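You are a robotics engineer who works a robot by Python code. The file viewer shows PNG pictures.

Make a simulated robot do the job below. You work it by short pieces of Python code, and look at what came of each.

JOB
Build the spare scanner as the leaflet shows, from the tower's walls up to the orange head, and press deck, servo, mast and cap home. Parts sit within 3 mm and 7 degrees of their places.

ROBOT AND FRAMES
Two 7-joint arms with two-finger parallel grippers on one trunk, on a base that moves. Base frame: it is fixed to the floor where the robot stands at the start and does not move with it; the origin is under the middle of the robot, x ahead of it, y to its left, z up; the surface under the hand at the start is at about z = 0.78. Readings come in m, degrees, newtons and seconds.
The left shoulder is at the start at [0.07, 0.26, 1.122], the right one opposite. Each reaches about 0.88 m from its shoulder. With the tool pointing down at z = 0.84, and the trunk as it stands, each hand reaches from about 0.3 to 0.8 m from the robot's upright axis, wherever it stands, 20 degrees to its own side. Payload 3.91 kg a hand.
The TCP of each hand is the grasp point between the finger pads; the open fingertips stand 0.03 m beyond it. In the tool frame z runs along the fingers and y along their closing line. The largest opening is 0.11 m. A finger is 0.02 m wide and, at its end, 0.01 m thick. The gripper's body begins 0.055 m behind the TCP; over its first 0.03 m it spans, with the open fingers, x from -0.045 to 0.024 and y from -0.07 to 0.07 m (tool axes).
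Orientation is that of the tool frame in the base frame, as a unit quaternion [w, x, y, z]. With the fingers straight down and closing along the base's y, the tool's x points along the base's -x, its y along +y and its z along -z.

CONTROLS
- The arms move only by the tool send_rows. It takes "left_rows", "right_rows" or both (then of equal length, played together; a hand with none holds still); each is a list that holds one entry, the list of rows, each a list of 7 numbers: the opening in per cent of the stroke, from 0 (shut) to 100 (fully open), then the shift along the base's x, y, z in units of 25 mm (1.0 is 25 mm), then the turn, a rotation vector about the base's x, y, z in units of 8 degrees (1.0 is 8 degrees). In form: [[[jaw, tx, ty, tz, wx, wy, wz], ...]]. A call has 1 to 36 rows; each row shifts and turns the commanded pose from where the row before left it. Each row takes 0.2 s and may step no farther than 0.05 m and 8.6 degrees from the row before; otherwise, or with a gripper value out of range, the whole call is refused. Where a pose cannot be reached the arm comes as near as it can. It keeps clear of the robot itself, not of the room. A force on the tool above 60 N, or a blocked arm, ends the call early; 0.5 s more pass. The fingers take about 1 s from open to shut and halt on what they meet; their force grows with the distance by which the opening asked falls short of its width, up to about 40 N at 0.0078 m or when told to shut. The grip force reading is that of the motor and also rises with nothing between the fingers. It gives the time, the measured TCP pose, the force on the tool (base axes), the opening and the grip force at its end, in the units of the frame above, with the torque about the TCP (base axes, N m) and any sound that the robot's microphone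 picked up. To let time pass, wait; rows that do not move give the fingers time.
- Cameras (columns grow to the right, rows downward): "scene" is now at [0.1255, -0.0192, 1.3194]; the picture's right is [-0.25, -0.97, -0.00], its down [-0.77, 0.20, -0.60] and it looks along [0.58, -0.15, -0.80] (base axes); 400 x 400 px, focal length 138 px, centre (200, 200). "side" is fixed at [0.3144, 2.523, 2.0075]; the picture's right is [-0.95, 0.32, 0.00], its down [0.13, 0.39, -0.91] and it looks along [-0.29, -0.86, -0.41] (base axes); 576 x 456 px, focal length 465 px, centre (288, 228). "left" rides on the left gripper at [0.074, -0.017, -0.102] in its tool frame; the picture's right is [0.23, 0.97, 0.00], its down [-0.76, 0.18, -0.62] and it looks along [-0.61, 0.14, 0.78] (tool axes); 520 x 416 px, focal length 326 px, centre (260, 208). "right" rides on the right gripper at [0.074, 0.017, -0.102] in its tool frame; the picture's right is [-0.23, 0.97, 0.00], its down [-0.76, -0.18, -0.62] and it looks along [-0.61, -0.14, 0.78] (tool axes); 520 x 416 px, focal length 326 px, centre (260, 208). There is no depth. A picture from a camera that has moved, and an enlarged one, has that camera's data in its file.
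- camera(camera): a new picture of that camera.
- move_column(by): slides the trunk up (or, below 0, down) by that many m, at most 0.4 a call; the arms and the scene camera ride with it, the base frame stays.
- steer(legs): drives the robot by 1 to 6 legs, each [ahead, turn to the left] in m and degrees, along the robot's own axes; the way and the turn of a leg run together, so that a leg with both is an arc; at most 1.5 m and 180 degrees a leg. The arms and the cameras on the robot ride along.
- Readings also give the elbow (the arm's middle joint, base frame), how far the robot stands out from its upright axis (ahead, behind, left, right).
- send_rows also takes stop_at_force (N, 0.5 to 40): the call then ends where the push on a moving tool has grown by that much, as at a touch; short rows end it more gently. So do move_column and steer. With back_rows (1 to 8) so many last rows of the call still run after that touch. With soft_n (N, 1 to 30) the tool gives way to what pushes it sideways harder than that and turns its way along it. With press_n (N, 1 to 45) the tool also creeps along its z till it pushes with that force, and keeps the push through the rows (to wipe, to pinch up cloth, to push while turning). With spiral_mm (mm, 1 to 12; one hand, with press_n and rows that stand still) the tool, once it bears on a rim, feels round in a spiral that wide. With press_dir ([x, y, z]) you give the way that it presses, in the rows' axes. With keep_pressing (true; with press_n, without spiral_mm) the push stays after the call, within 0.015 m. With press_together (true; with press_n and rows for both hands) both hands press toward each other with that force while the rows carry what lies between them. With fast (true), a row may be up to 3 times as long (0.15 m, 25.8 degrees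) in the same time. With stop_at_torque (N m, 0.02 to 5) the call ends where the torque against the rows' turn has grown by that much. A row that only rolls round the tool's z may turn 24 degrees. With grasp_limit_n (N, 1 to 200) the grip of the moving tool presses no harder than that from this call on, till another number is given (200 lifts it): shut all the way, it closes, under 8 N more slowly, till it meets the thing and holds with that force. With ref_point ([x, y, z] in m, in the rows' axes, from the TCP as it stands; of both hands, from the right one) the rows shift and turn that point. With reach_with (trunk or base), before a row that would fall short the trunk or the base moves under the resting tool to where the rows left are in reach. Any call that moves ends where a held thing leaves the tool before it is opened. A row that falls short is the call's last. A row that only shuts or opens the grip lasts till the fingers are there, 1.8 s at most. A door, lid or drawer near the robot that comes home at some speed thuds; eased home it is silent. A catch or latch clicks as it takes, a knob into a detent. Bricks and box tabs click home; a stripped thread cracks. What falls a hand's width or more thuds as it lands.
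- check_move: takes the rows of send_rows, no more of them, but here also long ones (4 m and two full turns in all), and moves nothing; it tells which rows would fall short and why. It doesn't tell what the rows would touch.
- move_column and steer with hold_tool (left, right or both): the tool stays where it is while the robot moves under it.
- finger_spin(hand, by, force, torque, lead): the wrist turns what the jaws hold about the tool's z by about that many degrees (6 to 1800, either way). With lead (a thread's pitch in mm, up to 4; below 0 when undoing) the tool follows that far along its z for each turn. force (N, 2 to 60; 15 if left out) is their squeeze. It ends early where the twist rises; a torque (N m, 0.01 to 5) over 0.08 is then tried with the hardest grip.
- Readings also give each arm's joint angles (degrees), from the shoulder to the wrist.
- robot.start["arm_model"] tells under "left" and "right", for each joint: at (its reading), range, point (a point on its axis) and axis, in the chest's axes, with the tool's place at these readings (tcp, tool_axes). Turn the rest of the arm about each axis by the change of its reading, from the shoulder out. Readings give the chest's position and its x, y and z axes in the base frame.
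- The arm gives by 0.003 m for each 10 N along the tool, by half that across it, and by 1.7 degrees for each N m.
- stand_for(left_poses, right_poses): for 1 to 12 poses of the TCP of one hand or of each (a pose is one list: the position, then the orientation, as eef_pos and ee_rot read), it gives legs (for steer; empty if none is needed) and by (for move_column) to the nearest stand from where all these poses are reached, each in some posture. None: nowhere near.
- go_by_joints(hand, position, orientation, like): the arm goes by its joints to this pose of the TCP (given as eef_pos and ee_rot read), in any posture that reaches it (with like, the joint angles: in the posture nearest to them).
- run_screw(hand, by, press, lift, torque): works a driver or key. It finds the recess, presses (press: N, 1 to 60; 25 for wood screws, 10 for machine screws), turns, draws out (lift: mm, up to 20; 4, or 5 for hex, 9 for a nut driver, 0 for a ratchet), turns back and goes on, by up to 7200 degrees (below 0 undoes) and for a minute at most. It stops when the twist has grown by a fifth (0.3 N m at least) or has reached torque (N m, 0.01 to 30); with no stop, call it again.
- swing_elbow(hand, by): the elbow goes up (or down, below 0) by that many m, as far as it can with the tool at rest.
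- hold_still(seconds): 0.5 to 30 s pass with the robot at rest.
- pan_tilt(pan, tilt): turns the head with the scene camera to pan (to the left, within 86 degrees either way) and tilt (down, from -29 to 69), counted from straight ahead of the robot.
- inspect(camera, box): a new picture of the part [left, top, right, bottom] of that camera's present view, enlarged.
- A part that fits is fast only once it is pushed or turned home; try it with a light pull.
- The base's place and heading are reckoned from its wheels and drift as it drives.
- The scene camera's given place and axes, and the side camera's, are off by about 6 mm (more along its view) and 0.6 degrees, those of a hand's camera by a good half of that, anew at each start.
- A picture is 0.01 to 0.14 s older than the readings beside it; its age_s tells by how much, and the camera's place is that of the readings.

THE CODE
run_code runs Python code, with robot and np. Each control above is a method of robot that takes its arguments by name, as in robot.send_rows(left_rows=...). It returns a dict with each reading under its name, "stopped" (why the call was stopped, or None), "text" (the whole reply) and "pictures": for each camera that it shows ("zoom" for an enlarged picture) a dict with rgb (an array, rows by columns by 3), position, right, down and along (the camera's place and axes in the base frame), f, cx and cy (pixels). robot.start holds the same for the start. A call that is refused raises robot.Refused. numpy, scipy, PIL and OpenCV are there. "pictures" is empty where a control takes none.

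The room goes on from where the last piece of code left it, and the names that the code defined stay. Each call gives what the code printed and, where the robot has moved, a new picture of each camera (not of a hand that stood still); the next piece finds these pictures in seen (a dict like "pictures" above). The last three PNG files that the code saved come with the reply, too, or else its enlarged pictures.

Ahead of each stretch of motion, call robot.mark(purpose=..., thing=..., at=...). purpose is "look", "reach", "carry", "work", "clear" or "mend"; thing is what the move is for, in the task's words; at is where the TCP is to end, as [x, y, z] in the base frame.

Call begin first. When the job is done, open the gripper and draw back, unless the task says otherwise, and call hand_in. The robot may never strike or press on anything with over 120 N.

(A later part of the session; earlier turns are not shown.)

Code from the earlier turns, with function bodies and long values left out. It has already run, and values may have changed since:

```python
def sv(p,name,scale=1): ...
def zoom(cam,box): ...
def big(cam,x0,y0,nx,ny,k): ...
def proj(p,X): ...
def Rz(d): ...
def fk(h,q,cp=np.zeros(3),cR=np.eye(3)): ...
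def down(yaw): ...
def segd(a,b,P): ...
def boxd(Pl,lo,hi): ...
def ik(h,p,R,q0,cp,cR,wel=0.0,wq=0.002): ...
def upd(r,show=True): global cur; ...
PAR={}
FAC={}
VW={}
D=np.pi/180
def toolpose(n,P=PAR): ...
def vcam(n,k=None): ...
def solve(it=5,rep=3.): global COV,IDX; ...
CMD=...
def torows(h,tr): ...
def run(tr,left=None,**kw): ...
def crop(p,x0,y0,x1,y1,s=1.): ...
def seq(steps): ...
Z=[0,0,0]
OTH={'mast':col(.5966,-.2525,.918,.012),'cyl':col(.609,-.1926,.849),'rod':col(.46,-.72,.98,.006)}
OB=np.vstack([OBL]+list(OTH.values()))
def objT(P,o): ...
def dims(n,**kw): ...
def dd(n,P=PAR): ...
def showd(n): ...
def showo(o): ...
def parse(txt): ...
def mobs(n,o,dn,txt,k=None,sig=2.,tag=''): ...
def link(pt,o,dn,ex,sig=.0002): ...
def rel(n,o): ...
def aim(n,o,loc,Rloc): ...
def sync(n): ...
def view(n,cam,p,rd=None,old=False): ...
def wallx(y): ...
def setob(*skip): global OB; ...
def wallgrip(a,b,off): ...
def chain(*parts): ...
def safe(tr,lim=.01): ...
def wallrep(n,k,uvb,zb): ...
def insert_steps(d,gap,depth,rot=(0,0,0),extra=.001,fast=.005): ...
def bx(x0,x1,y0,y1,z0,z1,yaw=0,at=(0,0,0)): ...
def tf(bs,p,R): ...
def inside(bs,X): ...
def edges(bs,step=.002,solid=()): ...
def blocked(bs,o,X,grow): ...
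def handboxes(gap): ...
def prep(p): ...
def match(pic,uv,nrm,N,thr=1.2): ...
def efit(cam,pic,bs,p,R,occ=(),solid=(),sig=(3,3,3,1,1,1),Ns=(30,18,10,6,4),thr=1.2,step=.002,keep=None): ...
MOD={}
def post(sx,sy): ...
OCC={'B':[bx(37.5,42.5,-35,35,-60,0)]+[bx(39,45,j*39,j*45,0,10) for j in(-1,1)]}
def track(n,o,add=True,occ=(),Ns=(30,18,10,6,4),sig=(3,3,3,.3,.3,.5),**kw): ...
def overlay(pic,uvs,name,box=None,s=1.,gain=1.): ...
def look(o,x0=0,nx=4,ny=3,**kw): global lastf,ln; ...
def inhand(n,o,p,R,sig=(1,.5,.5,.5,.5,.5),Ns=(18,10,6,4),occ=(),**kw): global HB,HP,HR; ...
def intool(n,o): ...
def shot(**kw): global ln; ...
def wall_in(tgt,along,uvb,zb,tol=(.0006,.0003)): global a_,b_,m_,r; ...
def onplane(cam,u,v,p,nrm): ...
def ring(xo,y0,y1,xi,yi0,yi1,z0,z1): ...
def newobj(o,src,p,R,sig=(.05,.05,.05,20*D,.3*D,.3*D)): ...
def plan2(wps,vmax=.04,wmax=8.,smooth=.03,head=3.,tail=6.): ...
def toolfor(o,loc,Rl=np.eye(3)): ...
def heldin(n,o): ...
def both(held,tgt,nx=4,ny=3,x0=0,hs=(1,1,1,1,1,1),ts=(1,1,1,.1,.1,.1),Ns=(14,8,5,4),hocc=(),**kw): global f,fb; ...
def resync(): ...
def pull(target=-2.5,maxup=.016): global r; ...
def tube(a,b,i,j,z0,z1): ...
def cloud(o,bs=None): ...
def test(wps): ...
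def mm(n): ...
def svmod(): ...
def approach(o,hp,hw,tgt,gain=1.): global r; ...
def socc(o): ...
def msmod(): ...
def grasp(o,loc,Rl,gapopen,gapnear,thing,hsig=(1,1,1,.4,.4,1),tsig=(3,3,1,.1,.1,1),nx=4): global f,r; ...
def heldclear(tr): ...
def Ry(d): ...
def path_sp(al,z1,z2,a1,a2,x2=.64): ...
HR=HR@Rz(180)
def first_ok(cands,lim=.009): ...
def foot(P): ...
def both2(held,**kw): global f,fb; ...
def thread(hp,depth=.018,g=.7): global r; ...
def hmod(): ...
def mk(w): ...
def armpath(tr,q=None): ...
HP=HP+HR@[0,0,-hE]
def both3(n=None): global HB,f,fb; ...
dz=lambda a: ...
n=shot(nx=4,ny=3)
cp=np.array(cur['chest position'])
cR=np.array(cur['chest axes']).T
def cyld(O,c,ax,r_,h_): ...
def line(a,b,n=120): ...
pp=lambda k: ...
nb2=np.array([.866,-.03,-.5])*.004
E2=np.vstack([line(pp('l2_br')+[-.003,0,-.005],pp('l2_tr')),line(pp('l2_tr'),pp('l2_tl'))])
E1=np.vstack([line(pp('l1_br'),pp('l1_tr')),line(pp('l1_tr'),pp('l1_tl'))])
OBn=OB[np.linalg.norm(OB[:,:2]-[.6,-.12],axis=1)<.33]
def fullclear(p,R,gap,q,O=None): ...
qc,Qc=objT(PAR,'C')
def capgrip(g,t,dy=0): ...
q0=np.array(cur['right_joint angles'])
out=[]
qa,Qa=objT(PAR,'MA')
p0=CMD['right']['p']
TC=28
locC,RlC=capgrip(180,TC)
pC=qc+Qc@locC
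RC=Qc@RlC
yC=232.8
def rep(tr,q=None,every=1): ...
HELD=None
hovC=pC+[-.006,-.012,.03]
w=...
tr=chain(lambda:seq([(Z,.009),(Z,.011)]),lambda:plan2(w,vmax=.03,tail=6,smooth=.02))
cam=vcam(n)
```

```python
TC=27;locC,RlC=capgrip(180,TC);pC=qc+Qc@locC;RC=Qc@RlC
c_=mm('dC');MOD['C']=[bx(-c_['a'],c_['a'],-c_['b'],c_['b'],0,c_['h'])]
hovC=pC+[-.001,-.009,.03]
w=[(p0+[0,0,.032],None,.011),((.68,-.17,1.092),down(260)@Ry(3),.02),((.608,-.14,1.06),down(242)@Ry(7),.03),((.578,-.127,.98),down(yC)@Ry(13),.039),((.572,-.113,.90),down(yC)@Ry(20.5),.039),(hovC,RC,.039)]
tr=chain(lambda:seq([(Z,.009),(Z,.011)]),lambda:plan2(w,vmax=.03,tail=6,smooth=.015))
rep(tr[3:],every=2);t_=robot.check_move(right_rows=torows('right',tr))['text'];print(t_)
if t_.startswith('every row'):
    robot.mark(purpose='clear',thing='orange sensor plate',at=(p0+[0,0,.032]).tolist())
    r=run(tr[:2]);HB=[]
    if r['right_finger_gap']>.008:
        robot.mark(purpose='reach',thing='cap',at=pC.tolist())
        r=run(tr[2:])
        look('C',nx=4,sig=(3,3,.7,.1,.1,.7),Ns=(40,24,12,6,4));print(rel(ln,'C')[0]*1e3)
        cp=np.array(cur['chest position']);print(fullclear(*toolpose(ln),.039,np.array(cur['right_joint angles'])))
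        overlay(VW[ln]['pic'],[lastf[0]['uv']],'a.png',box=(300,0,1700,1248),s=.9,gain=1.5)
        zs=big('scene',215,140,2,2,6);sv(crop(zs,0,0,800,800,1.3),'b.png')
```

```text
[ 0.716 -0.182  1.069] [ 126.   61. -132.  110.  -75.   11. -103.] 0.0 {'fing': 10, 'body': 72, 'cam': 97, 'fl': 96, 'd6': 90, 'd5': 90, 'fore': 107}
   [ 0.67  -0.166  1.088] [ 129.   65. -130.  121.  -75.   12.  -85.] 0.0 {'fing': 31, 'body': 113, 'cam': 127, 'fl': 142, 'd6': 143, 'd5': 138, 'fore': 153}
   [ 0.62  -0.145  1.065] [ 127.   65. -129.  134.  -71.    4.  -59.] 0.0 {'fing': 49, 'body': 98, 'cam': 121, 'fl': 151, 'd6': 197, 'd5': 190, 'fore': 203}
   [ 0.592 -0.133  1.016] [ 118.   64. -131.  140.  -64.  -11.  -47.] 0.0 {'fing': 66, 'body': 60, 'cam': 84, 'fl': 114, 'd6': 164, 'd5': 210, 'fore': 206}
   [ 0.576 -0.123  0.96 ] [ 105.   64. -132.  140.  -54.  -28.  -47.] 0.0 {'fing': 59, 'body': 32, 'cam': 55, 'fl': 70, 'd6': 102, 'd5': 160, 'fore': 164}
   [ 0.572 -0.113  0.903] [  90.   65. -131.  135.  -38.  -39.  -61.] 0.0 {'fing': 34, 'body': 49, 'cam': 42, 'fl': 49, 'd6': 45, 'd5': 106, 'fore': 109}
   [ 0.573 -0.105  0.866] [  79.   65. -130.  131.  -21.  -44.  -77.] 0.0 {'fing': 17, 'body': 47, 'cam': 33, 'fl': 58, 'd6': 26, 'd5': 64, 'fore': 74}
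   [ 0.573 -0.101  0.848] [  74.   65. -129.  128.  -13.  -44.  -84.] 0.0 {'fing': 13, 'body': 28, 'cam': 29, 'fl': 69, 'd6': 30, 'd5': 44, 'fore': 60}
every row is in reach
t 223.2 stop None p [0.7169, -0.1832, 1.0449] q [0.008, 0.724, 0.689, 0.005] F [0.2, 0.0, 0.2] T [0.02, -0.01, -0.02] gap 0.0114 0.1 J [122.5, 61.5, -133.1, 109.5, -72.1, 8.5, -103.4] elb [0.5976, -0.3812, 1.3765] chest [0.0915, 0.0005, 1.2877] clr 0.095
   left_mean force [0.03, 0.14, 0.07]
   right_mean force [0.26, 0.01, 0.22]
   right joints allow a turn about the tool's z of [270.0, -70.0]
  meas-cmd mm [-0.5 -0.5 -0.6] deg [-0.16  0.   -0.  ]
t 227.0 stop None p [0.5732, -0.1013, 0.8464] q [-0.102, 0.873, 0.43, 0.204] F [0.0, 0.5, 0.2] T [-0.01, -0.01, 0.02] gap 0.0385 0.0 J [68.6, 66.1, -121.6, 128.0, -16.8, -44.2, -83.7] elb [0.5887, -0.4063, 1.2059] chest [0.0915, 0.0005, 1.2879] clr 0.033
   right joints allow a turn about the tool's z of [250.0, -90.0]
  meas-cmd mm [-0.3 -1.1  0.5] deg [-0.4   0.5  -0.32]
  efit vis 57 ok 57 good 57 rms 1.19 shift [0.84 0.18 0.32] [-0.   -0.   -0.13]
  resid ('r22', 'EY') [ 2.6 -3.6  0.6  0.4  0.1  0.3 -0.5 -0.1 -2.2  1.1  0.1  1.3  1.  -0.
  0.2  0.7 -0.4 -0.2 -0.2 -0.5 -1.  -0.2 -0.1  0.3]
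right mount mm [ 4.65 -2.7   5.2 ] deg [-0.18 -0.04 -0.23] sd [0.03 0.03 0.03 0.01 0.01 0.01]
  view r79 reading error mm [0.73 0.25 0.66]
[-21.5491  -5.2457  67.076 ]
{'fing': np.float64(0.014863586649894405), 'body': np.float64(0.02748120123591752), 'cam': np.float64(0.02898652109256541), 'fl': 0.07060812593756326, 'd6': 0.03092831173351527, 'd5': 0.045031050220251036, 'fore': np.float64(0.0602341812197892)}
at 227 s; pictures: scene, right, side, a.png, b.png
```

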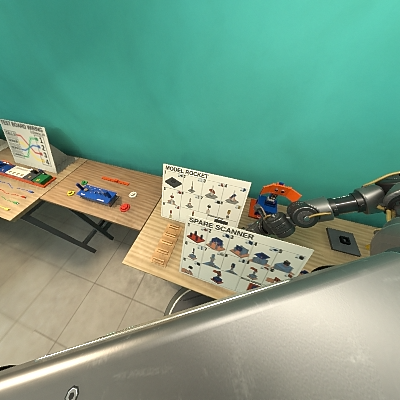

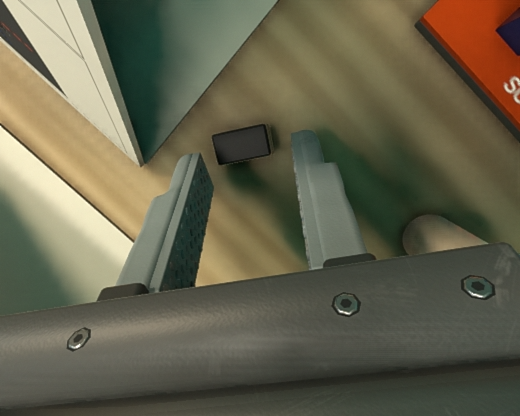

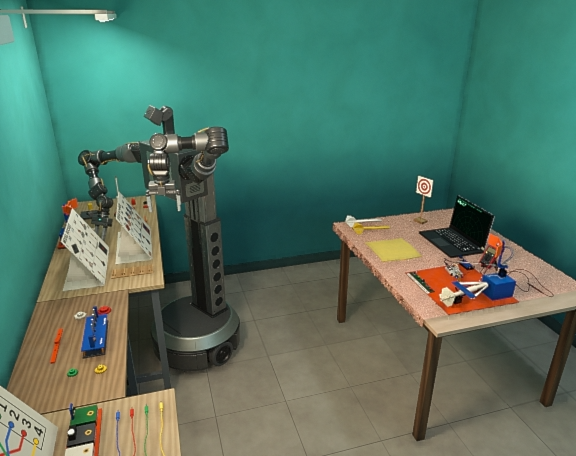

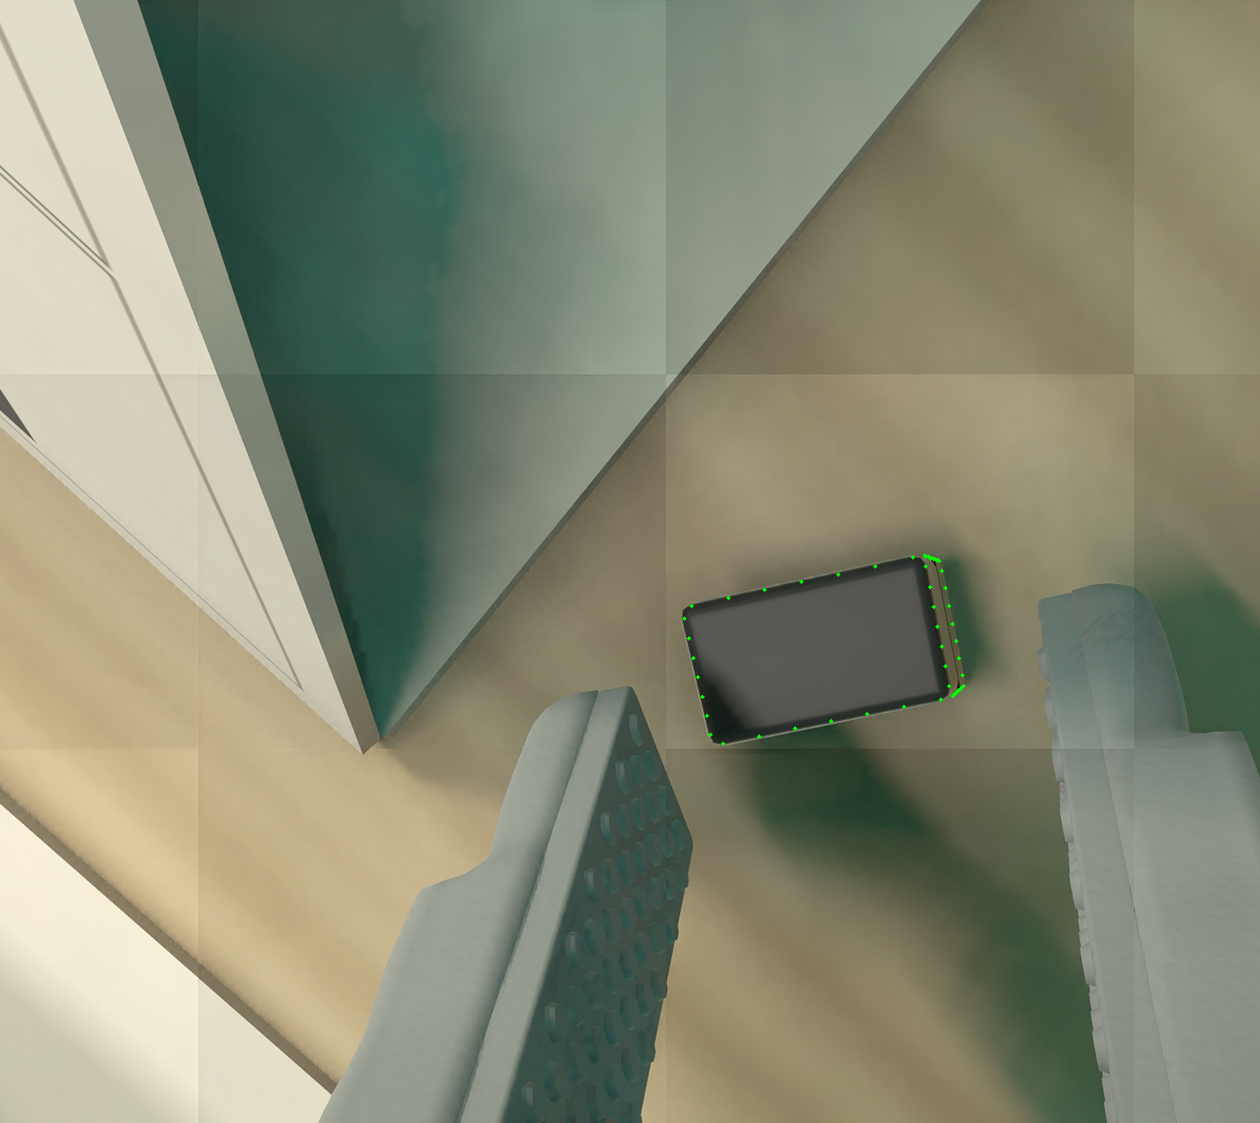

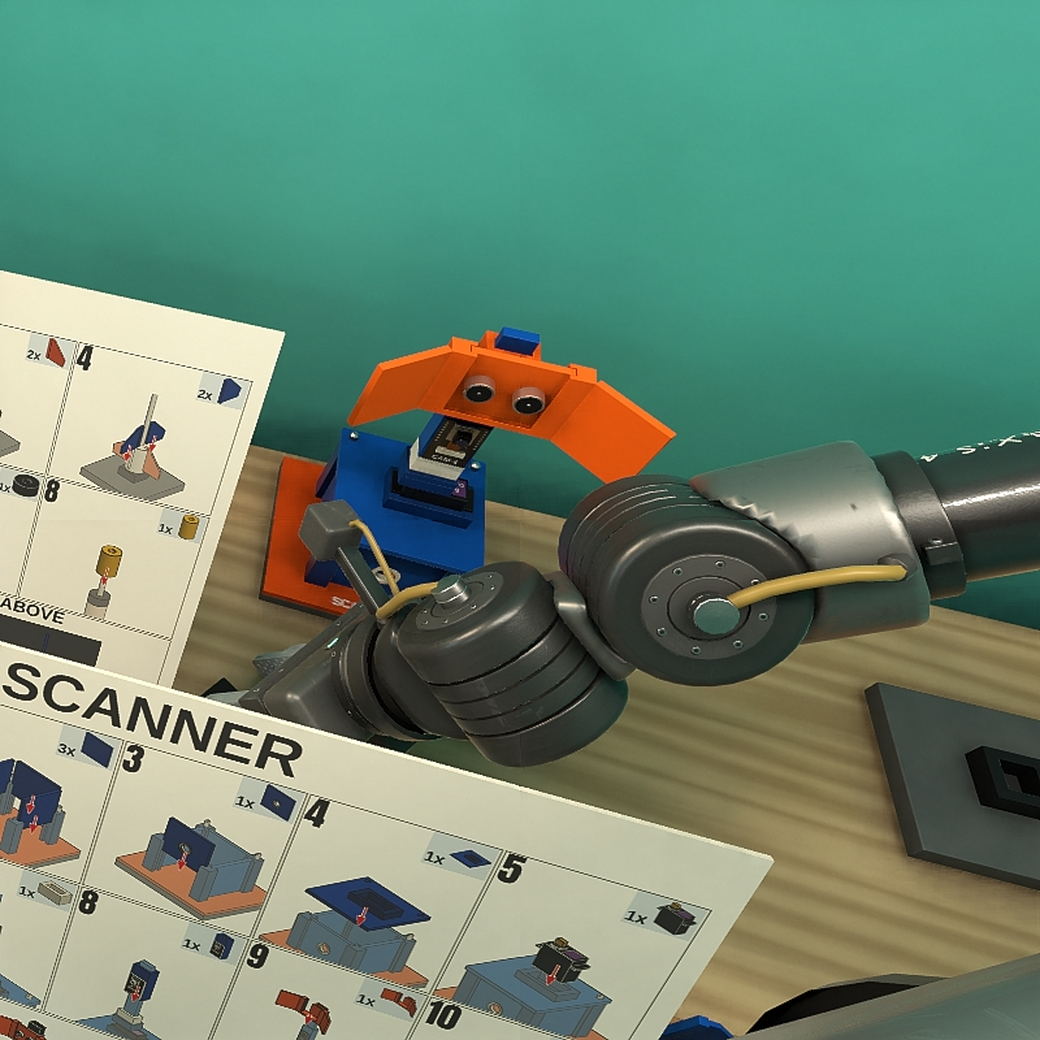

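```python
locG=locC+[0,0,.001]
p,R=aim(ln,'C',locG,RlC);p0=CMD['right']['p'];d=p-p0
tr=plan2([(p0+d*[.6,.6,.22],R,.039),(p0+d*[.9,.9,.6],R,.039),(p,R,.038)],vmax=.012,head=2,tail=4,smooth=.004)
rep(tr[-1:]);t_=robot.check_move(right_rows=torows('right',tr))['text'];print(len(tr),t_)
if t_.startswith('every row'):
    r=run(tr,stop_at_force=5)
    n=look('C',nx=4,sig=(2,2,.7,.1,.1,.7),Ns=(24,14,8,5,4));t_,Q_=rel(n,'C');print('  tcp in part',t_*1e3)
    pi_,Ri_=intool(n,'C');e=(pi_+Ri_@locG)[1]
    if not r['stopped'] and abs(e)<.003:
        d=CMD['right']['R']@[0,e,0]
        r=run(seq([(d,.035),(Z,.032),(Z,0)]))
        n=shot(nx=4,ny=3);f=inhand(n,'C',pi_-[0,e,0],Ri_,sig=(1,1,1,.4,.4,.6),Ns=(24,14,8,5,4));sync(n)
        overlay(VW[ln]['pic'],[f['uv']],'a.png',box=(500,300,1500,1248),s=1.2,gain=1.5)
    else:overlay(VW[ln]['pic'],[lastf[0]['uv']],'a.png',box=(300,0,1700,1248),s=.9,gain=1.5)
```

```text
shift mm [  1.5   10.61 -29.13] turn [ 0.37 -0.52  0.17]
   [ 0.575 -0.091  0.817] [  64.   63. -122.  123.  -10.  -44.  -88.] 0.0 {'fing': 13, 'body': 8, 'cam': 11, 'fl': 61, 'd6': 47, 'd5': 33, 'fore': 54}
6 every row is in reach
t 229.0 stop None p [0.5749, -0.0887, 0.8172] q [-0.107, 0.869, 0.434, 0.211] F [0.8, 0.4, 0.5] T [-0.02, -0.02, 0.02] gap 0.0385 0.0 J [63.2, 62.8, -120.8, 123.2, -9.7, -44.1, -88.8] elb [0.5846, -0.389, 1.1845] chest [0.0915, 0.0006, 1.2879] clr 0.046
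   right joints allow a turn about the tool's z of [260.0, -80.0]
  meas-cmd mm [0.3 2.6 0. ] deg [ 0.41 -0.09  0.44]
  efit vis 75 ok 71 good 70 rms 0.85 shift [0.2  0.8  0.19] [-0.01 -0.    0.2 ]
  resid ('r22', 'EY') [ 2.6 -3.6  0.6  0.4  0.1  0.3 -0.5 -0.1 -2.2  1.1  0.1  1.3  1.  -0.
  0.2  0.7 -0.4 -0.2 -0.2 -0.5 -1.  -0.2 -0.1  0.3]
right mount mm [ 4.65 -2.7   5.2 ] deg [-0.18 -0.04 -0.23] sd [0.03 0.03 0.03 0.01 0.01 0.01]
  view r80 reading error mm [0.22 0.74 0.28]
  tcp in part [-11.5864   0.9498  37.5071]
t 230.0 stop None p [0.5747, -0.0908, 0.8174] q [-0.107, 0.869, 0.434, 0.211] F [0.2, -0.1, 0.7] T [0.02, 0.01, 0.0] gap 0.0272 40.3 J [63.2, 62.9, -120.8, 123.1, -9.6, -44.0, -88.9] elb [0.5904, -0.3893, 1.1859] chest [0.0915, 0.0006, 1.2879] clr 0.047
   left_mean force [0.2, -0.02, 0.02]
   right_mean force [-0.28, -0.16, 0.06]
   right joints allow a turn about the tool's z of [260.0, -80.0]
  meas-cmd mm [-0.3 -0.   0.6] deg [0.05 0.05 0.08]
  efit vis 22 ok 22 good 22 rms 0.34 shift [0.56 0.   0.08] [ 0.    0.02 -0.01]
  in hand [-6.4094  0.1138 38.7133] [[0.8881, 0.0021, 0.4597], [0.0034, -1.0, -0.0019], [0.4597, 0.0032, -0.8881]]
at 230 s; pictures: scene, right, side, a.png
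```

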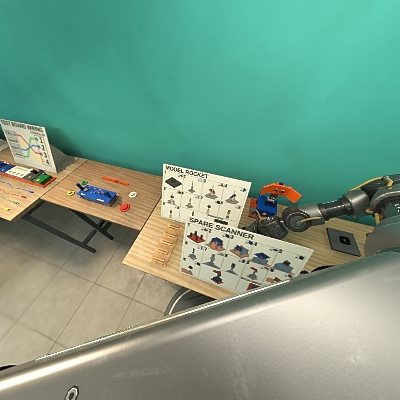

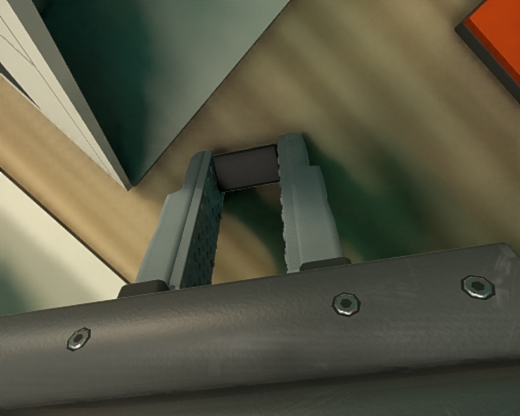

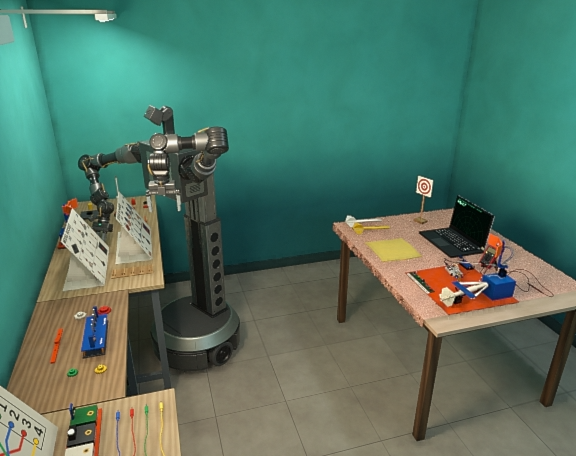

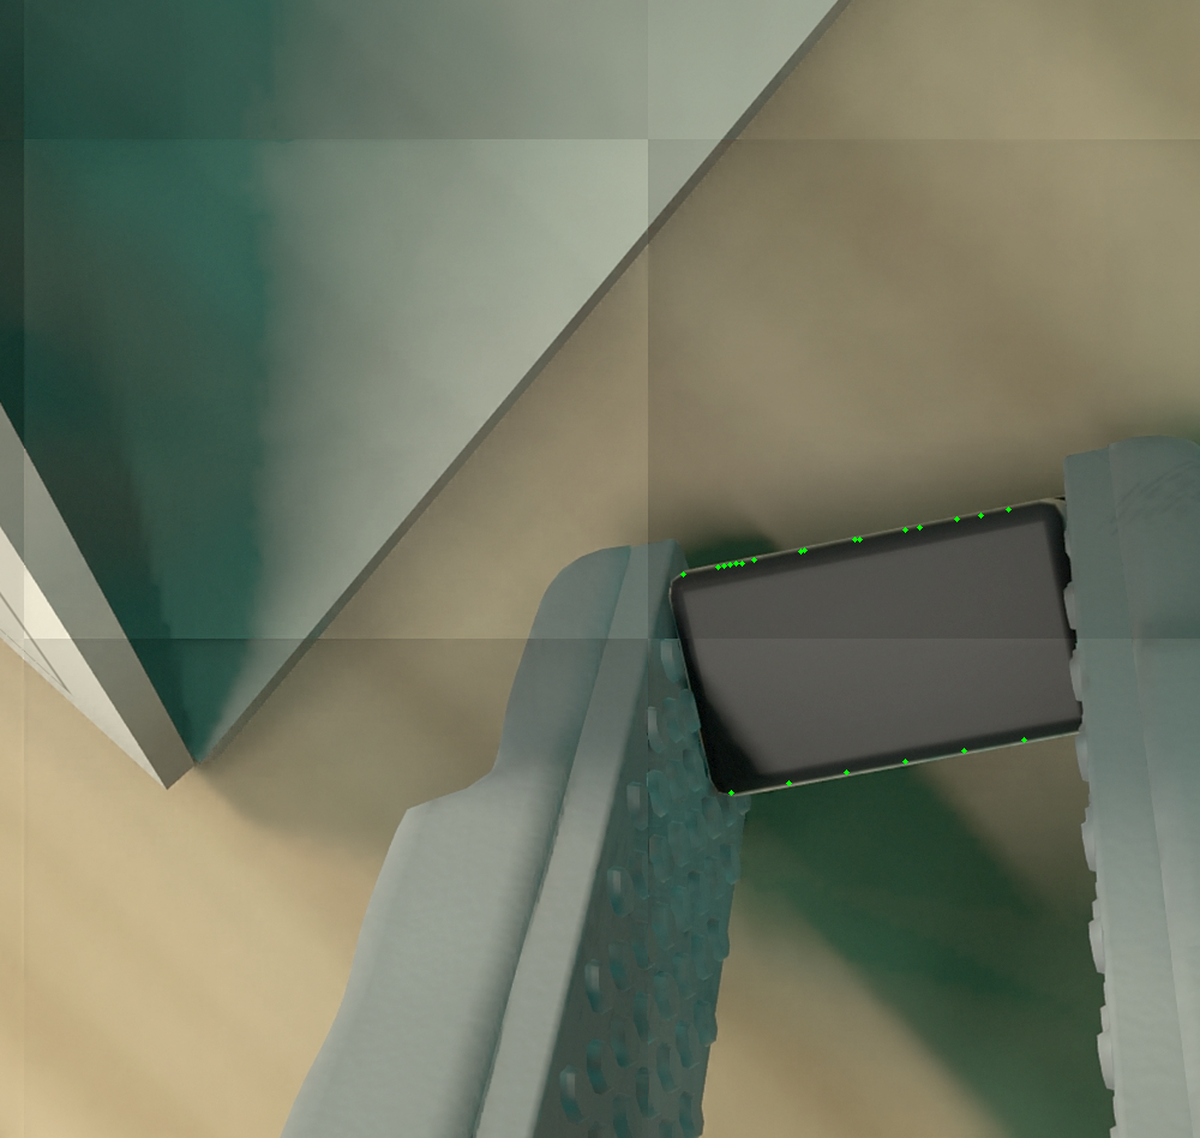

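```python
HELD=(np.array([-.014,-.014,.013]),np.array([.012,.014,.043]))
p,R=toolfor('MA',[0,0,.009]);p0=CMD['right']['p'];print(p)
w=[(p0+[-.001,-.008,.03],None,None),((.573,-.113,.90),down(yC)@Ry(20.5),None),((.582,-.127,.98),down(yC-3)@Ry(13),None),((.622,-.145,1.06),down(215)@Ry(11),None),((.685,-.172,1.092),down(190)@Ry(20),None),(p+[-.003,.001,.012],R,None),(p,R,None)]
tr=plan2(w,vmax=.03,head=4,tail=7,smooth=.015)
rep(tr);print(heldclear(tr));t_=robot.check_move(right_rows=torows('right',tr))['text'];print(len(tr),t_)
```

```text
[ 0.7274 -0.1846  1.0696]
   [ 0.575 -0.093  0.823] [  64.   64. -121.  124.  -10.  -44.  -89.] 0.0 {'fing': 18, 'body': 7, 'cam': 15, 'fl': 64, 'd6': 45, 'd5': 33, 'fore': 54}
   [ 0.575 -0.096  0.834] [  65.   65. -121.  126.  -12.  -44.  -88.] 0.0 {'fing': 17, 'body': 14, 'cam': 21, 'fl': 71, 'd6': 39, 'd5': 36, 'fore': 55}
   [ 0.574 -0.101  0.853] [  69.   67. -121.  129.  -18.  -44.  -83.] 0.0 {'fing': 17, 'body': 33, 'cam': 30, 'fl': 67, 'd6': 28, 'd5': 49, 'fore': 63}
   [ 0.574 -0.108  0.879] [  77.   67. -122.  132.  -32.  -42.  -72.] 0.0 {'fing': 24, 'body': 62, 'cam': 36, 'fl': 52, 'd6': 30, 'd5': 79, 'fore': 86}
   [ 0.574 -0.114  0.907] [  86.   66. -123.  136.  -45.  -38.  -60.] 0.0 {'fing': 36, 'body': 48, 'cam': 42, 'fl': 51, 'd6': 50, 'd5': 110, 'fore': 114}
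   [ 0.577 -0.119  0.936] [  93.   66. -123.  138.  -54.  -33.  -50.] 0.0 {'fing': 47, 'body': 33, 'cam': 47, 'fl': 63, 'd6': 78, 'd5': 138, 'fore': 141}
   [ 0.58  -0.124  0.964] [ 100.   65. -123.  140.  -61.  -26.  -43.] 0.0 {'fing': 58, 'body': 36, 'cam': 56, 'fl': 74, 'd6': 108, 'd5': 164, 'fore': 169}
   [ 0.588 -0.13   0.992] [ 106.   65. -122.  141.  -66.  -20.  -37.] 0.0 {'fing': 67, 'body': 49, 'cam': 70, 'fl': 92, 'd6': 134, 'd5': 188, 'fore': 196}
   [ 0.601 -0.135  1.017] [ 111.   66. -121.  141.  -70.  -14.  -32.] 0.0 {'fing': 66, 'body': 67, 'cam': 88, 'fl': 116, 'd6': 162, 'd5': 211, 'fore': 207}
   [ 0.613 -0.141  1.042] [ 116.   67. -120.  140.  -73.   -8.  -28.] 0.0 {'fing': 61, 'body': 86, 'cam': 111, 'fl': 138, 'd6': 184, 'd5': 208, 'fore': 211}
   [ 0.629 -0.148  1.063] [ 119.   68. -119.  138.  -76.   -5.  -24.] 0.0 {'fing': 50, 'body': 102, 'cam': 135, 'fl': 153, 'd6': 198, 'd5': 203, 'fore': 214}
   [ 0.647 -0.156  1.073] [ 121.   69. -119.  136.  -78.   -6.  -20.] 0.0 {'fing': 36, 'body': 106, 'cam': 123, 'fl': 159, 'd6': 203, 'd5': 198, 'fore': 211}
   [ 0.665 -0.164  1.082] [ 122.   69. -119.  135.  -80.   -8.  -15.] 0.0 {'fing': 31, 'body': 109, 'cam': 111, 'fl': 162, 'd6': 199, 'd5': 191, 'fore': 204}
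   [ 0.683 -0.171  1.09 ] [ 123.   69. -119.  133.  -81.  -10.  -10.] 0.0 {'fing': 33, 'body': 111, 'cam': 100, 'fl': 164, 'd6': 192, 'd5': 184, 'fore': 197}
   [ 0.698 -0.176  1.088] [ 122.   69. -119.  131.  -81.  -13.   -6.] 0.0 {'fing': 28, 'body': 104, 'cam': 92, 'fl': 155, 'd6': 187, 'd5': 178, 'fore': 190}
   [ 0.711 -0.18   1.085] [ 121.   68. -120.  130.  -81.  -17.   -2.] 0.0 {'fing': 24, 'body': 96, 'cam': 87, 'fl': 147, 'd6': 183, 'd5': 172, 'fore': 184}
   [ 0.72  -0.182  1.081] [ 120.   68. -121.  129.  -81.  -20.    0.] 0.0 {'fing': 20, 'body': 89, 'cam': 85, 'fl': 142, 'd6': 180, 'd5': 168, 'fore': 179}
   [ 0.726 -0.184  1.076] [ 119.   67. -121.  128.  -81.  -21.    1.] 0.0 {'fing': 18, 'body': 82, 'cam': 80, 'fl': 137, 'd6': 177, 'd5': 164, 'fore': 175}
   [ 0.727 -0.184  1.071] [ 118.   67. -121.  127.  -80.  -22.    0.] 0.0 {'fing': 14, 'body': 77, 'cam': 79, 'fl': 132, 'd6': 175, 'd5': 162, 'fore': 172}
   [ 0.727 -0.185  1.07 ] [ 118.   68. -121.  127.  -80.  -22.    0.] 0.0 {'fing': 12, 'body': 75, 'cam': 78, 'fl': 130, 'd6': 174, 'd5': 161, 'fore': 171}
[0.032, 0.031, 0.03, 0.031, 0.038, 0.046, 0.055, 0.064, 0.068, 0.059, 0.05, 0.037, 0.025, 0.025, 0.019, 0.015, 0.012, 0.009, 0.004, 0.002]
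20 every row is in reach
at 230 s; pictures: scene, side
```

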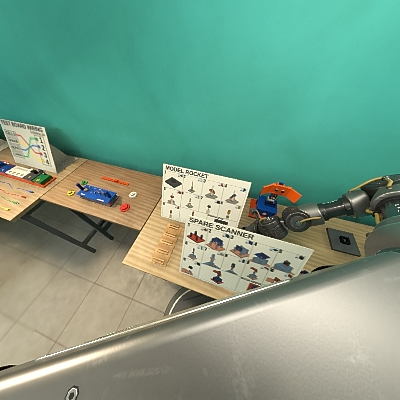

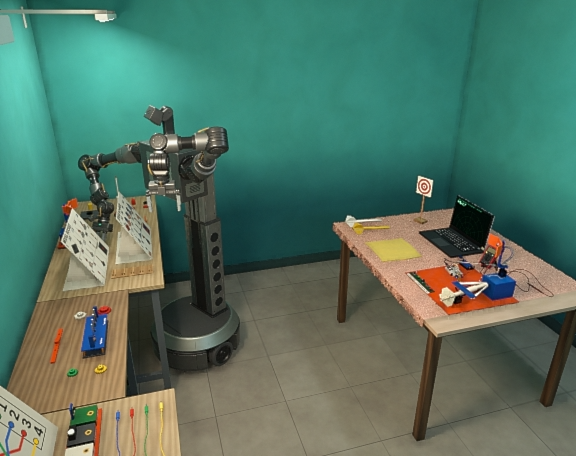

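```python
w2=w[:4]+[((.68,-.171,1.092),down(187)@Ry(21),None),(p+[-.016,.001,.011],R,None)]
tr=plan2(w2,vmax=.03,head=4,tail=5,smooth=.015)
t_=robot.check_move(right_rows=torows('right',tr))['text'];print(len(tr),t_,heldclear(tr)[-7:])
if t_.startswith('every row'):
    robot.mark(purpose='carry',thing='cap',at=(p+[0,0,-.012]).tolist())
    r=run(tr)
    n=shot(nx=4,ny=3);f=inhand(n,'C',HP,HR,sig=(.3,.1,.2,.1,.1,.2),Ns=(10,6,4))
    qh2,Qh2=objT(PAR,'HM');newobj('HF','H',qh2,Qh2,sig=(.002,.002,.001,3*D,1.5*D,1.5*D))
    OCC['HF']=OCC['HM']+[bx(-25,-17,-28.5,28.5,4,52),bx(-32,-24,-22,22,18,38)]
    hocc=tf(MOD['HF']+OCC['HF'][1:],qh2,Qh2)
    ft=track(n,'T',occ=hocc,sig=(2,2,2,.1,.1,.2),Ns=(20,12,8,5,4),add=False)
    fh=track(n,'HF',sig=(2,2,1.5,.8,.8,1),Ns=(30,18,10,6,4),add=False)
    fb=track(n,'MA',occ=hocc,sig=(2,2,.5,.1,.1,.3),Ns=(24,14,8,5,4),add=False)
    overlay(VW[n]['pic'],[f['uv'],fh['uv'],fb['uv'],ft['uv']],'a.png',box=(100,0,2000,1248),s=1,gain=1.2)
```

```text
19 every row is in reach [0.032, 0.026, 0.026, 0.018, 0.013, 0.012, 0.01]
t 234.3 stop None p [0.7115, -0.1832, 1.0796] q [0.005, 0.971, -0.029, 0.238] F [0.3, 0.4, -0.2] T [-0.01, 0.0, 0.03] gap 0.0272 40.6 J [123.2, 66.3, -125.4, 131.5, -80.5, -20.9, 5.4] elb [0.584, -0.4035, 1.3692] chest [0.0909, 0.0005, 1.2881] clr 0.139
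   right joints allow a turn about the tool's z of [160.0, -170.0]
  meas-cmd mm [ 0.1  0.4 -1. ] deg [ 0.07 -0.05 -0.39]
  efit vis 22 ok 22 good 22 rms 0.79 shift [0.09 0.   0.01] [-0.    0.01  0.01]
  in hand [-6.3196  0.1139 38.7188] [[0.8881, 0.0022, 0.4596], [0.0035, -1.0, -0.0019], [0.4596, 0.0033, -0.8881]]
  efit vis 112 ok 107 good 106 rms 0.78 shift [ 0.8  -0.44  0.31] [ 0.   -0.    0.01]
  efit vis 122 ok 107 good 99 rms 1.28 shift [ 0.8  -0.48  0.63] [-0.43  0.3  -0.41]
  efit vis 47 ok 47 good 47 rms 1.21 shift [0.98 0.31 0.09] [-0.05 -0.01  0.01]
at 234 s; pictures: scene, right, side, a.png
```

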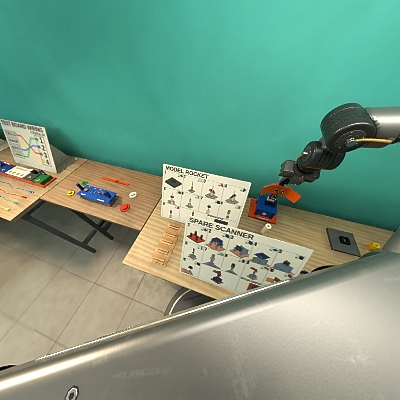

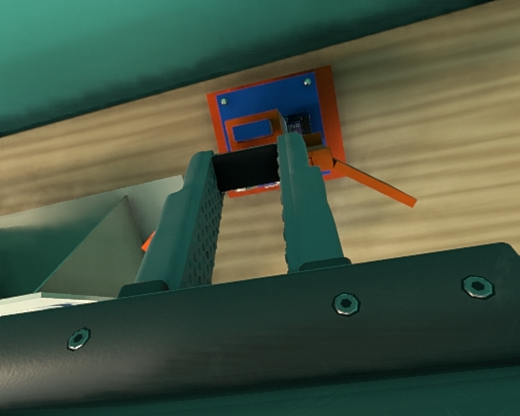

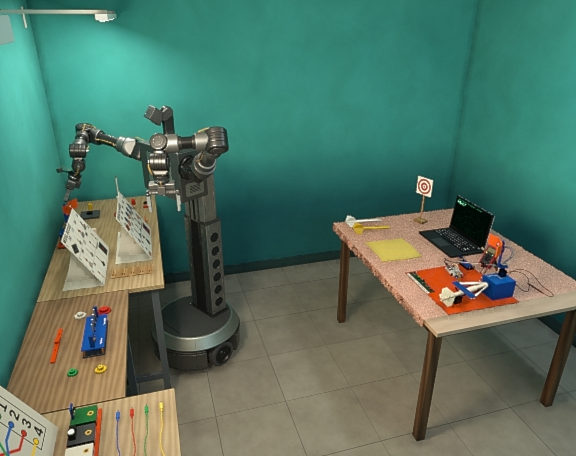

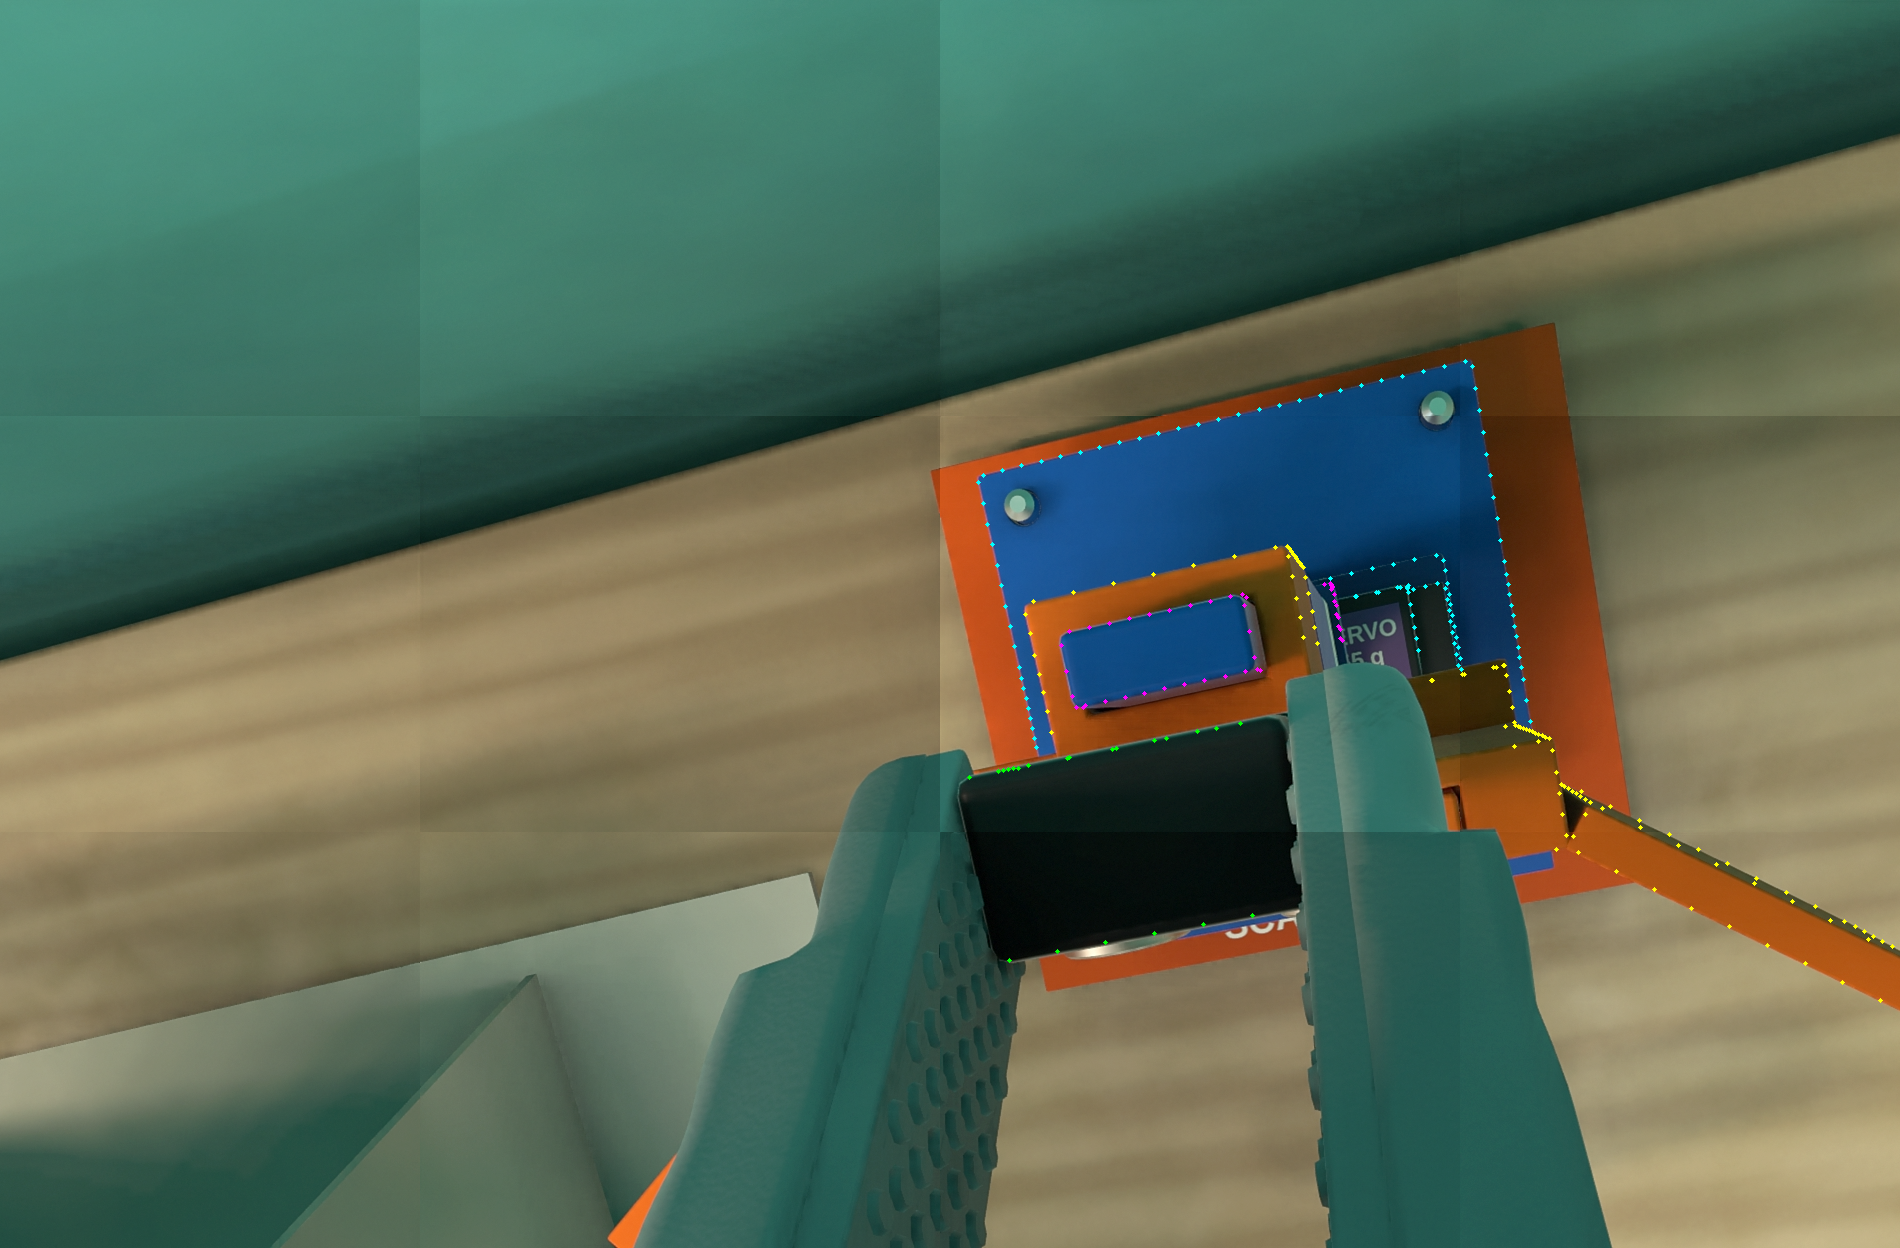

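```python
print(mm('dM'))
qa,Qa=objT(PAR,'MA');newobj('MF',None,qa,Qa,sig=(.002,.002,.0003,.5*D,.1*D,.1*D))
blade=[b_ for b_ in MOD['MA'] if b_[0][2]+b_[1][2]>-.001][0];print(blade)
ha,hb_=blade[1][0]*1e3,blade[1][1]*1e3
MOD['MF']=[bx(-ha,ha,-hb_,hb_,-10.2,0)]
ft=track(n,'T',occ=hocc,sig=(2,2,2,.1,.1,.2),Ns=(20,12,8,5,4));solve(2)
fh=track(n,'HF',sig=(2,2,1,.8,.8,1),Ns=(20,12,8,5,4))
fb=track(n,'MF',sig=(2,2,.3,.1,.1,.3),Ns=(14,8,5,4));solve(4);sync(n);nM=n
showo('MA');showo('MF');showo('HF');hp,hw=heldin(n,'MF')
overlay(VW[n]['pic'],[f['uv'],fh['uv'],fb['uv']],'a.png',box=(1020,500,1480,1000),s=3,gain=1.5)
```

```text
{'A': np.float64(11.957179060166732), 'B': np.float64(16.87829392157932), 't': np.float64(12.98291533462357), 'a': np.float64(3.767939433623877), 'b': np.float64(9.823525306008683), 'h': np.float64(139.01725563002907), 'o': np.float64(-0.22518077578291154)}
(array([ 0.   ,  0.   , -0.063]), array([0.0039, 0.0099, 0.063 ]), array([[1., 0., 0.],
       [0., 1., 0.],
       [0., 0., 1.]]))
  efit vis 112 ok 107 good 106 rms 0.78 shift [ 0.8  -0.44  0.31] [ 0.   -0.    0.01]
  resid ('r22', 'EY') [ 2.6 -3.6  0.6  0.4  0.1  0.3 -0.5 -0.1 -2.2  1.1  0.1  1.3  1.  -0.
  0.2  0.7 -0.4 -0.2 -0.2 -0.5 -1.  -0.2 -0.1  0.3]
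right mount mm [ 4.65 -2.7   5.2 ] deg [-0.18 -0.04 -0.23] sd [0.03 0.03 0.03 0.01 0.01 0.01]
  efit vis 122 ok 110 good 100 rms 1.31 shift [ 0.12 -0.1   0.33] [-0.42  0.3  -0.41]
  efit vis 48 ok 47 good 46 rms 1.27 shift [ 0.37  0.79 -0.  ] [ 0.   -0.    0.04]
  resid ('r22', 'EY') [ 2.6 -3.6  0.6  0.4  0.1  0.3 -0.5 -0.1 -2.2  1.1  0.1  1.3  1.  -0.
  0.2  0.7 -0.4 -0.2 -0.2 -0.5 -1.  -0.2 -0.1  0.3]
right mount mm [ 4.65 -2.7   5.2 ] deg [-0.18 -0.04 -0.23] sd [0.03 0.03 0.03 0.01 0.01 0.01]
MA [ 0.7396 -0.1852  1.0233] yaw,tilt [-3.16  0.05 -0.13] sd [0.11 0.14 0.16 0.06 0.05 0.03]
MF [ 0.74   -0.1844  1.0232] yaw,tilt [-2.88  0.06 -0.16] sd [0.22 0.23 0.29 0.26 0.1  0.1 ]
HF [ 0.7401 -0.185   0.9754] yaw,tilt [-3.2  -0.37 -0.65] sd [0.22 0.18 0.45 0.08 0.15 0.18]
  held part at mm [-16.67  -0.53  19.3 ] deg [ 0.02  0.06 -0.67]
at 234 s; pictures: a.png
```

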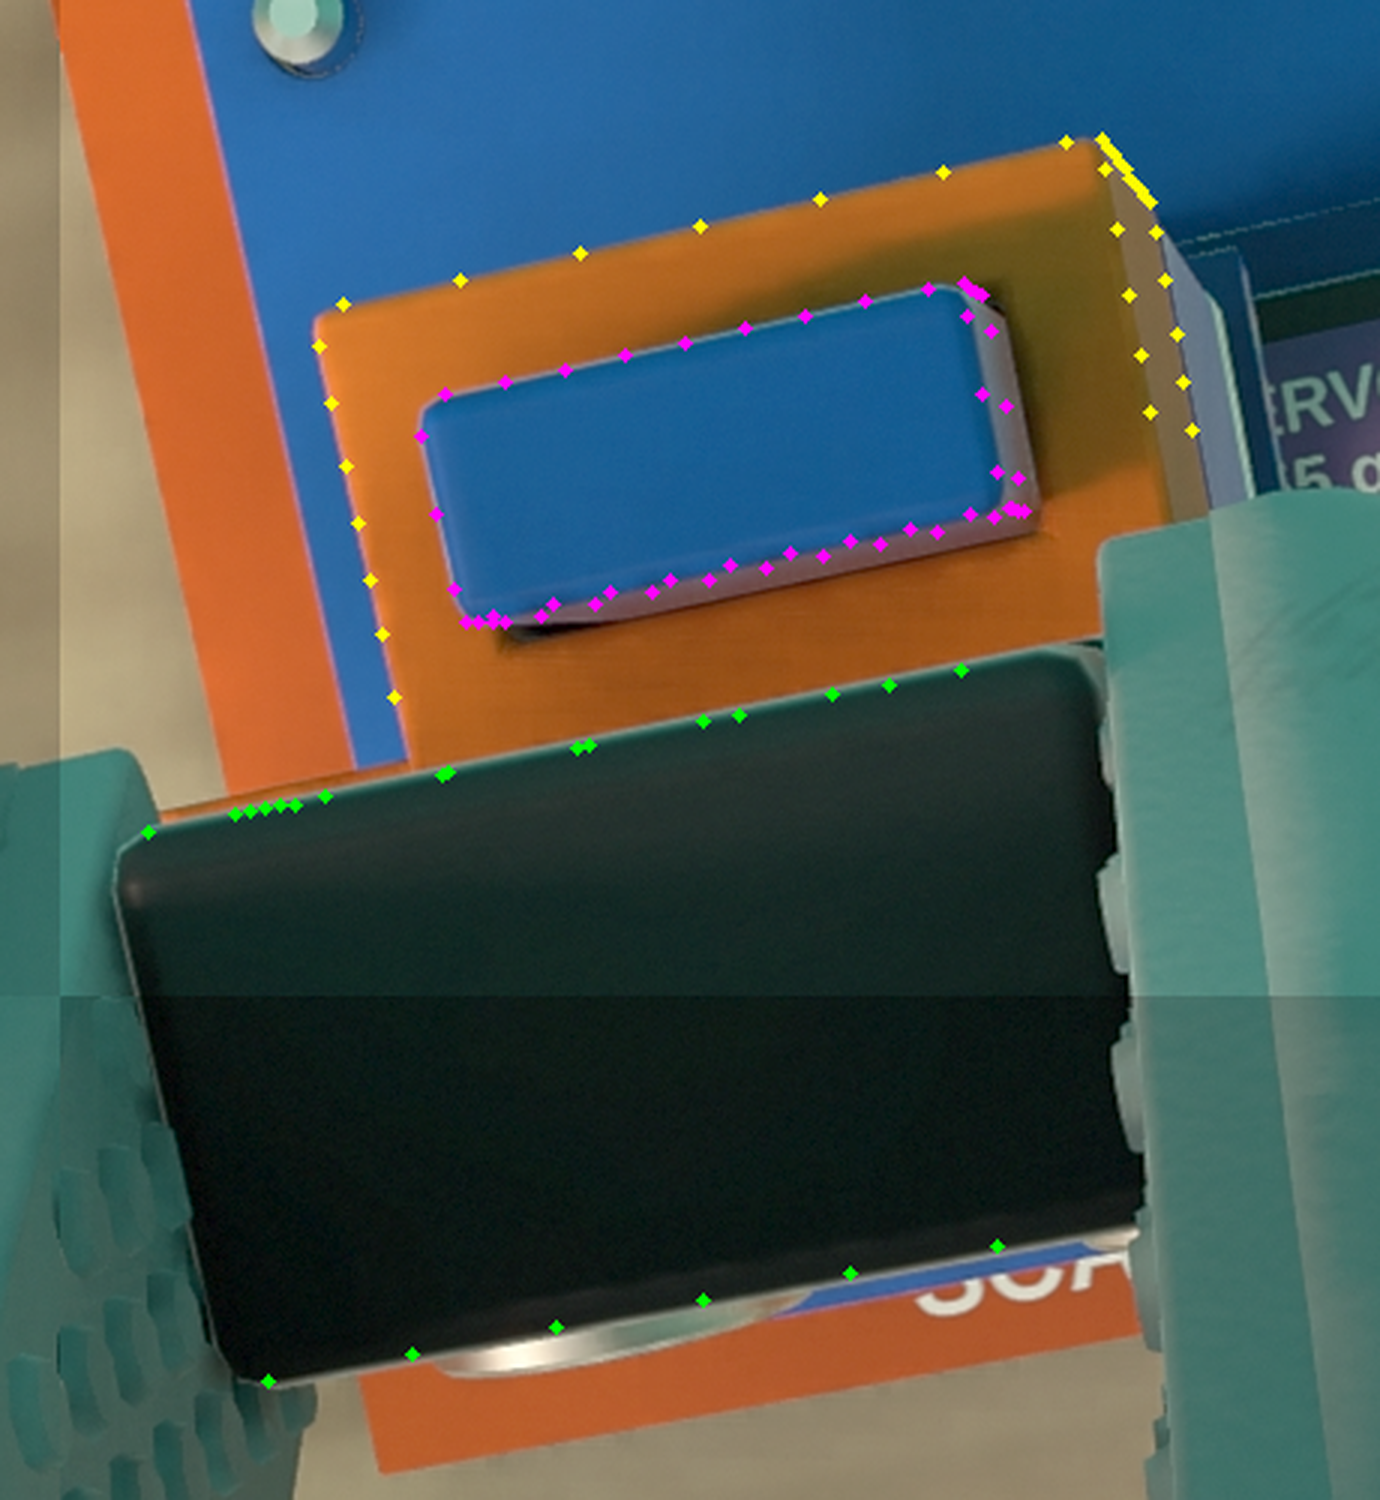

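```python
offM=np.array([-.00015,-.00025,0])
def both4():
    global f,fh,ft,n
    n=shot(nx=4,ny=3);f=inhand(n,'C',HP,HR,sig=(.2,.05,.1,.05,.05,.1),Ns=(8,5,4))
    qh2,Qh2=objT(PAR,'HF');hocc=tf(MOD['HF']+OCC['HF'][1:],qh2,Qh2)
    ft=track(n,'T',occ=hocc,sig=(2,2,2,.1,.1,.2),Ns=(20,12,8,5,4));solve(2)
    fh=track(n,'HF',sig=(1,1,1,.1,.1,.2),Ns=(14,8,5,4));solve(3);sync(n);hp,hw=heldin(n,'MF');hp=hp-offM;hw=hw+[0,0,.25];print('  rel. mast',(hp*1e3).round(2),hw.round(2));return hp,hw
FAC.pop(('r22','EY'))
Rl=Rz(-.25)@HR.T;p,R=aim(ln,'MF',offM+[0,0,.0028]-Rl@HP,Rl)
tr=plan2([(p+[-.002,0,.008],R,None),(p,R,None)],vmax=.012,head=2,tail=5,smooth=.004)
print(len(tr),robot.check_move(right_rows=torows('right',tr))['text'])
r=run(tr)
hp,hw=both4()
overlay(VW[n]['pic'],[f['uv'],fh['uv'],ft['uv']],'a.png',box=(900,400,1900,1200),s=1.3,gain=1.5)
zs=zoom('scene',[262,165,302,205]);sv(crop(zs,0,0,400,400,2.2),'b.png')
```

```text
shift mm [ 16.52  -0.6  -16.47] turn [-0.03 -0.06  0.42]
6 every row is in reach
t 235.9 stop None p [0.7266, -0.1829, 1.0629] q [0.004, 0.971, -0.024, 0.237] F [0.4, -0.9, -0.9] T [0.01, 0.03, 0.0] gap 0.0272 40.1 J [119.9, 66.6, -125.4, 127.2, -77.0, -22.9, 0.1] elb [0.5892, -0.4048, 1.3603] chest [0.091, 0.0005, 1.2881] clr 0.119
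   right joints allow a turn about the tool's z of [170.0, -170.0]
  meas-cmd mm [-1.   1.1 -0.4] deg [0.04 0.09 0.15]
  efit vis 22 ok 22 good 22 rms 0.60 shift [ 0.01 -0.   -0.  ] [-0.  0.  0.]
  in hand [-6.3062  0.1139 38.7169] [[0.8881, 0.0023, 0.4596], [0.0035, -1.0, -0.0018], [0.4596, 0.0033, -0.8881]]
  efit vis 96 ok 95 good 93 rms 0.97 shift [-0.24  0.17 -0.88] [ 0.   -0.   -0.02]
right mount mm [ 4.65 -2.7   5.2 ] deg [-0.18 -0.04 -0.23] sd [0.03 0.03 0.03 0.01 0.01 0.01]
  efit vis 88 ok 77 good 73 rms 1.44 shift [-0.14 -0.2   0.05] [ 0.   -0.   -0.11]
right mount mm [ 4.65 -2.7   5.2 ] deg [-0.18 -0.04 -0.23] sd [0.03 0.03 0.03 0.01 0.01 0.01]
  held part at mm [-0.79  0.47  3.21] deg [ 0.03  0.07 -0.06]
  rel. mast [-0.64  0.72  3.21] [0.03 0.07 0.19]
at 236 s; pictures: scene, right, side, a.png, b.png
```

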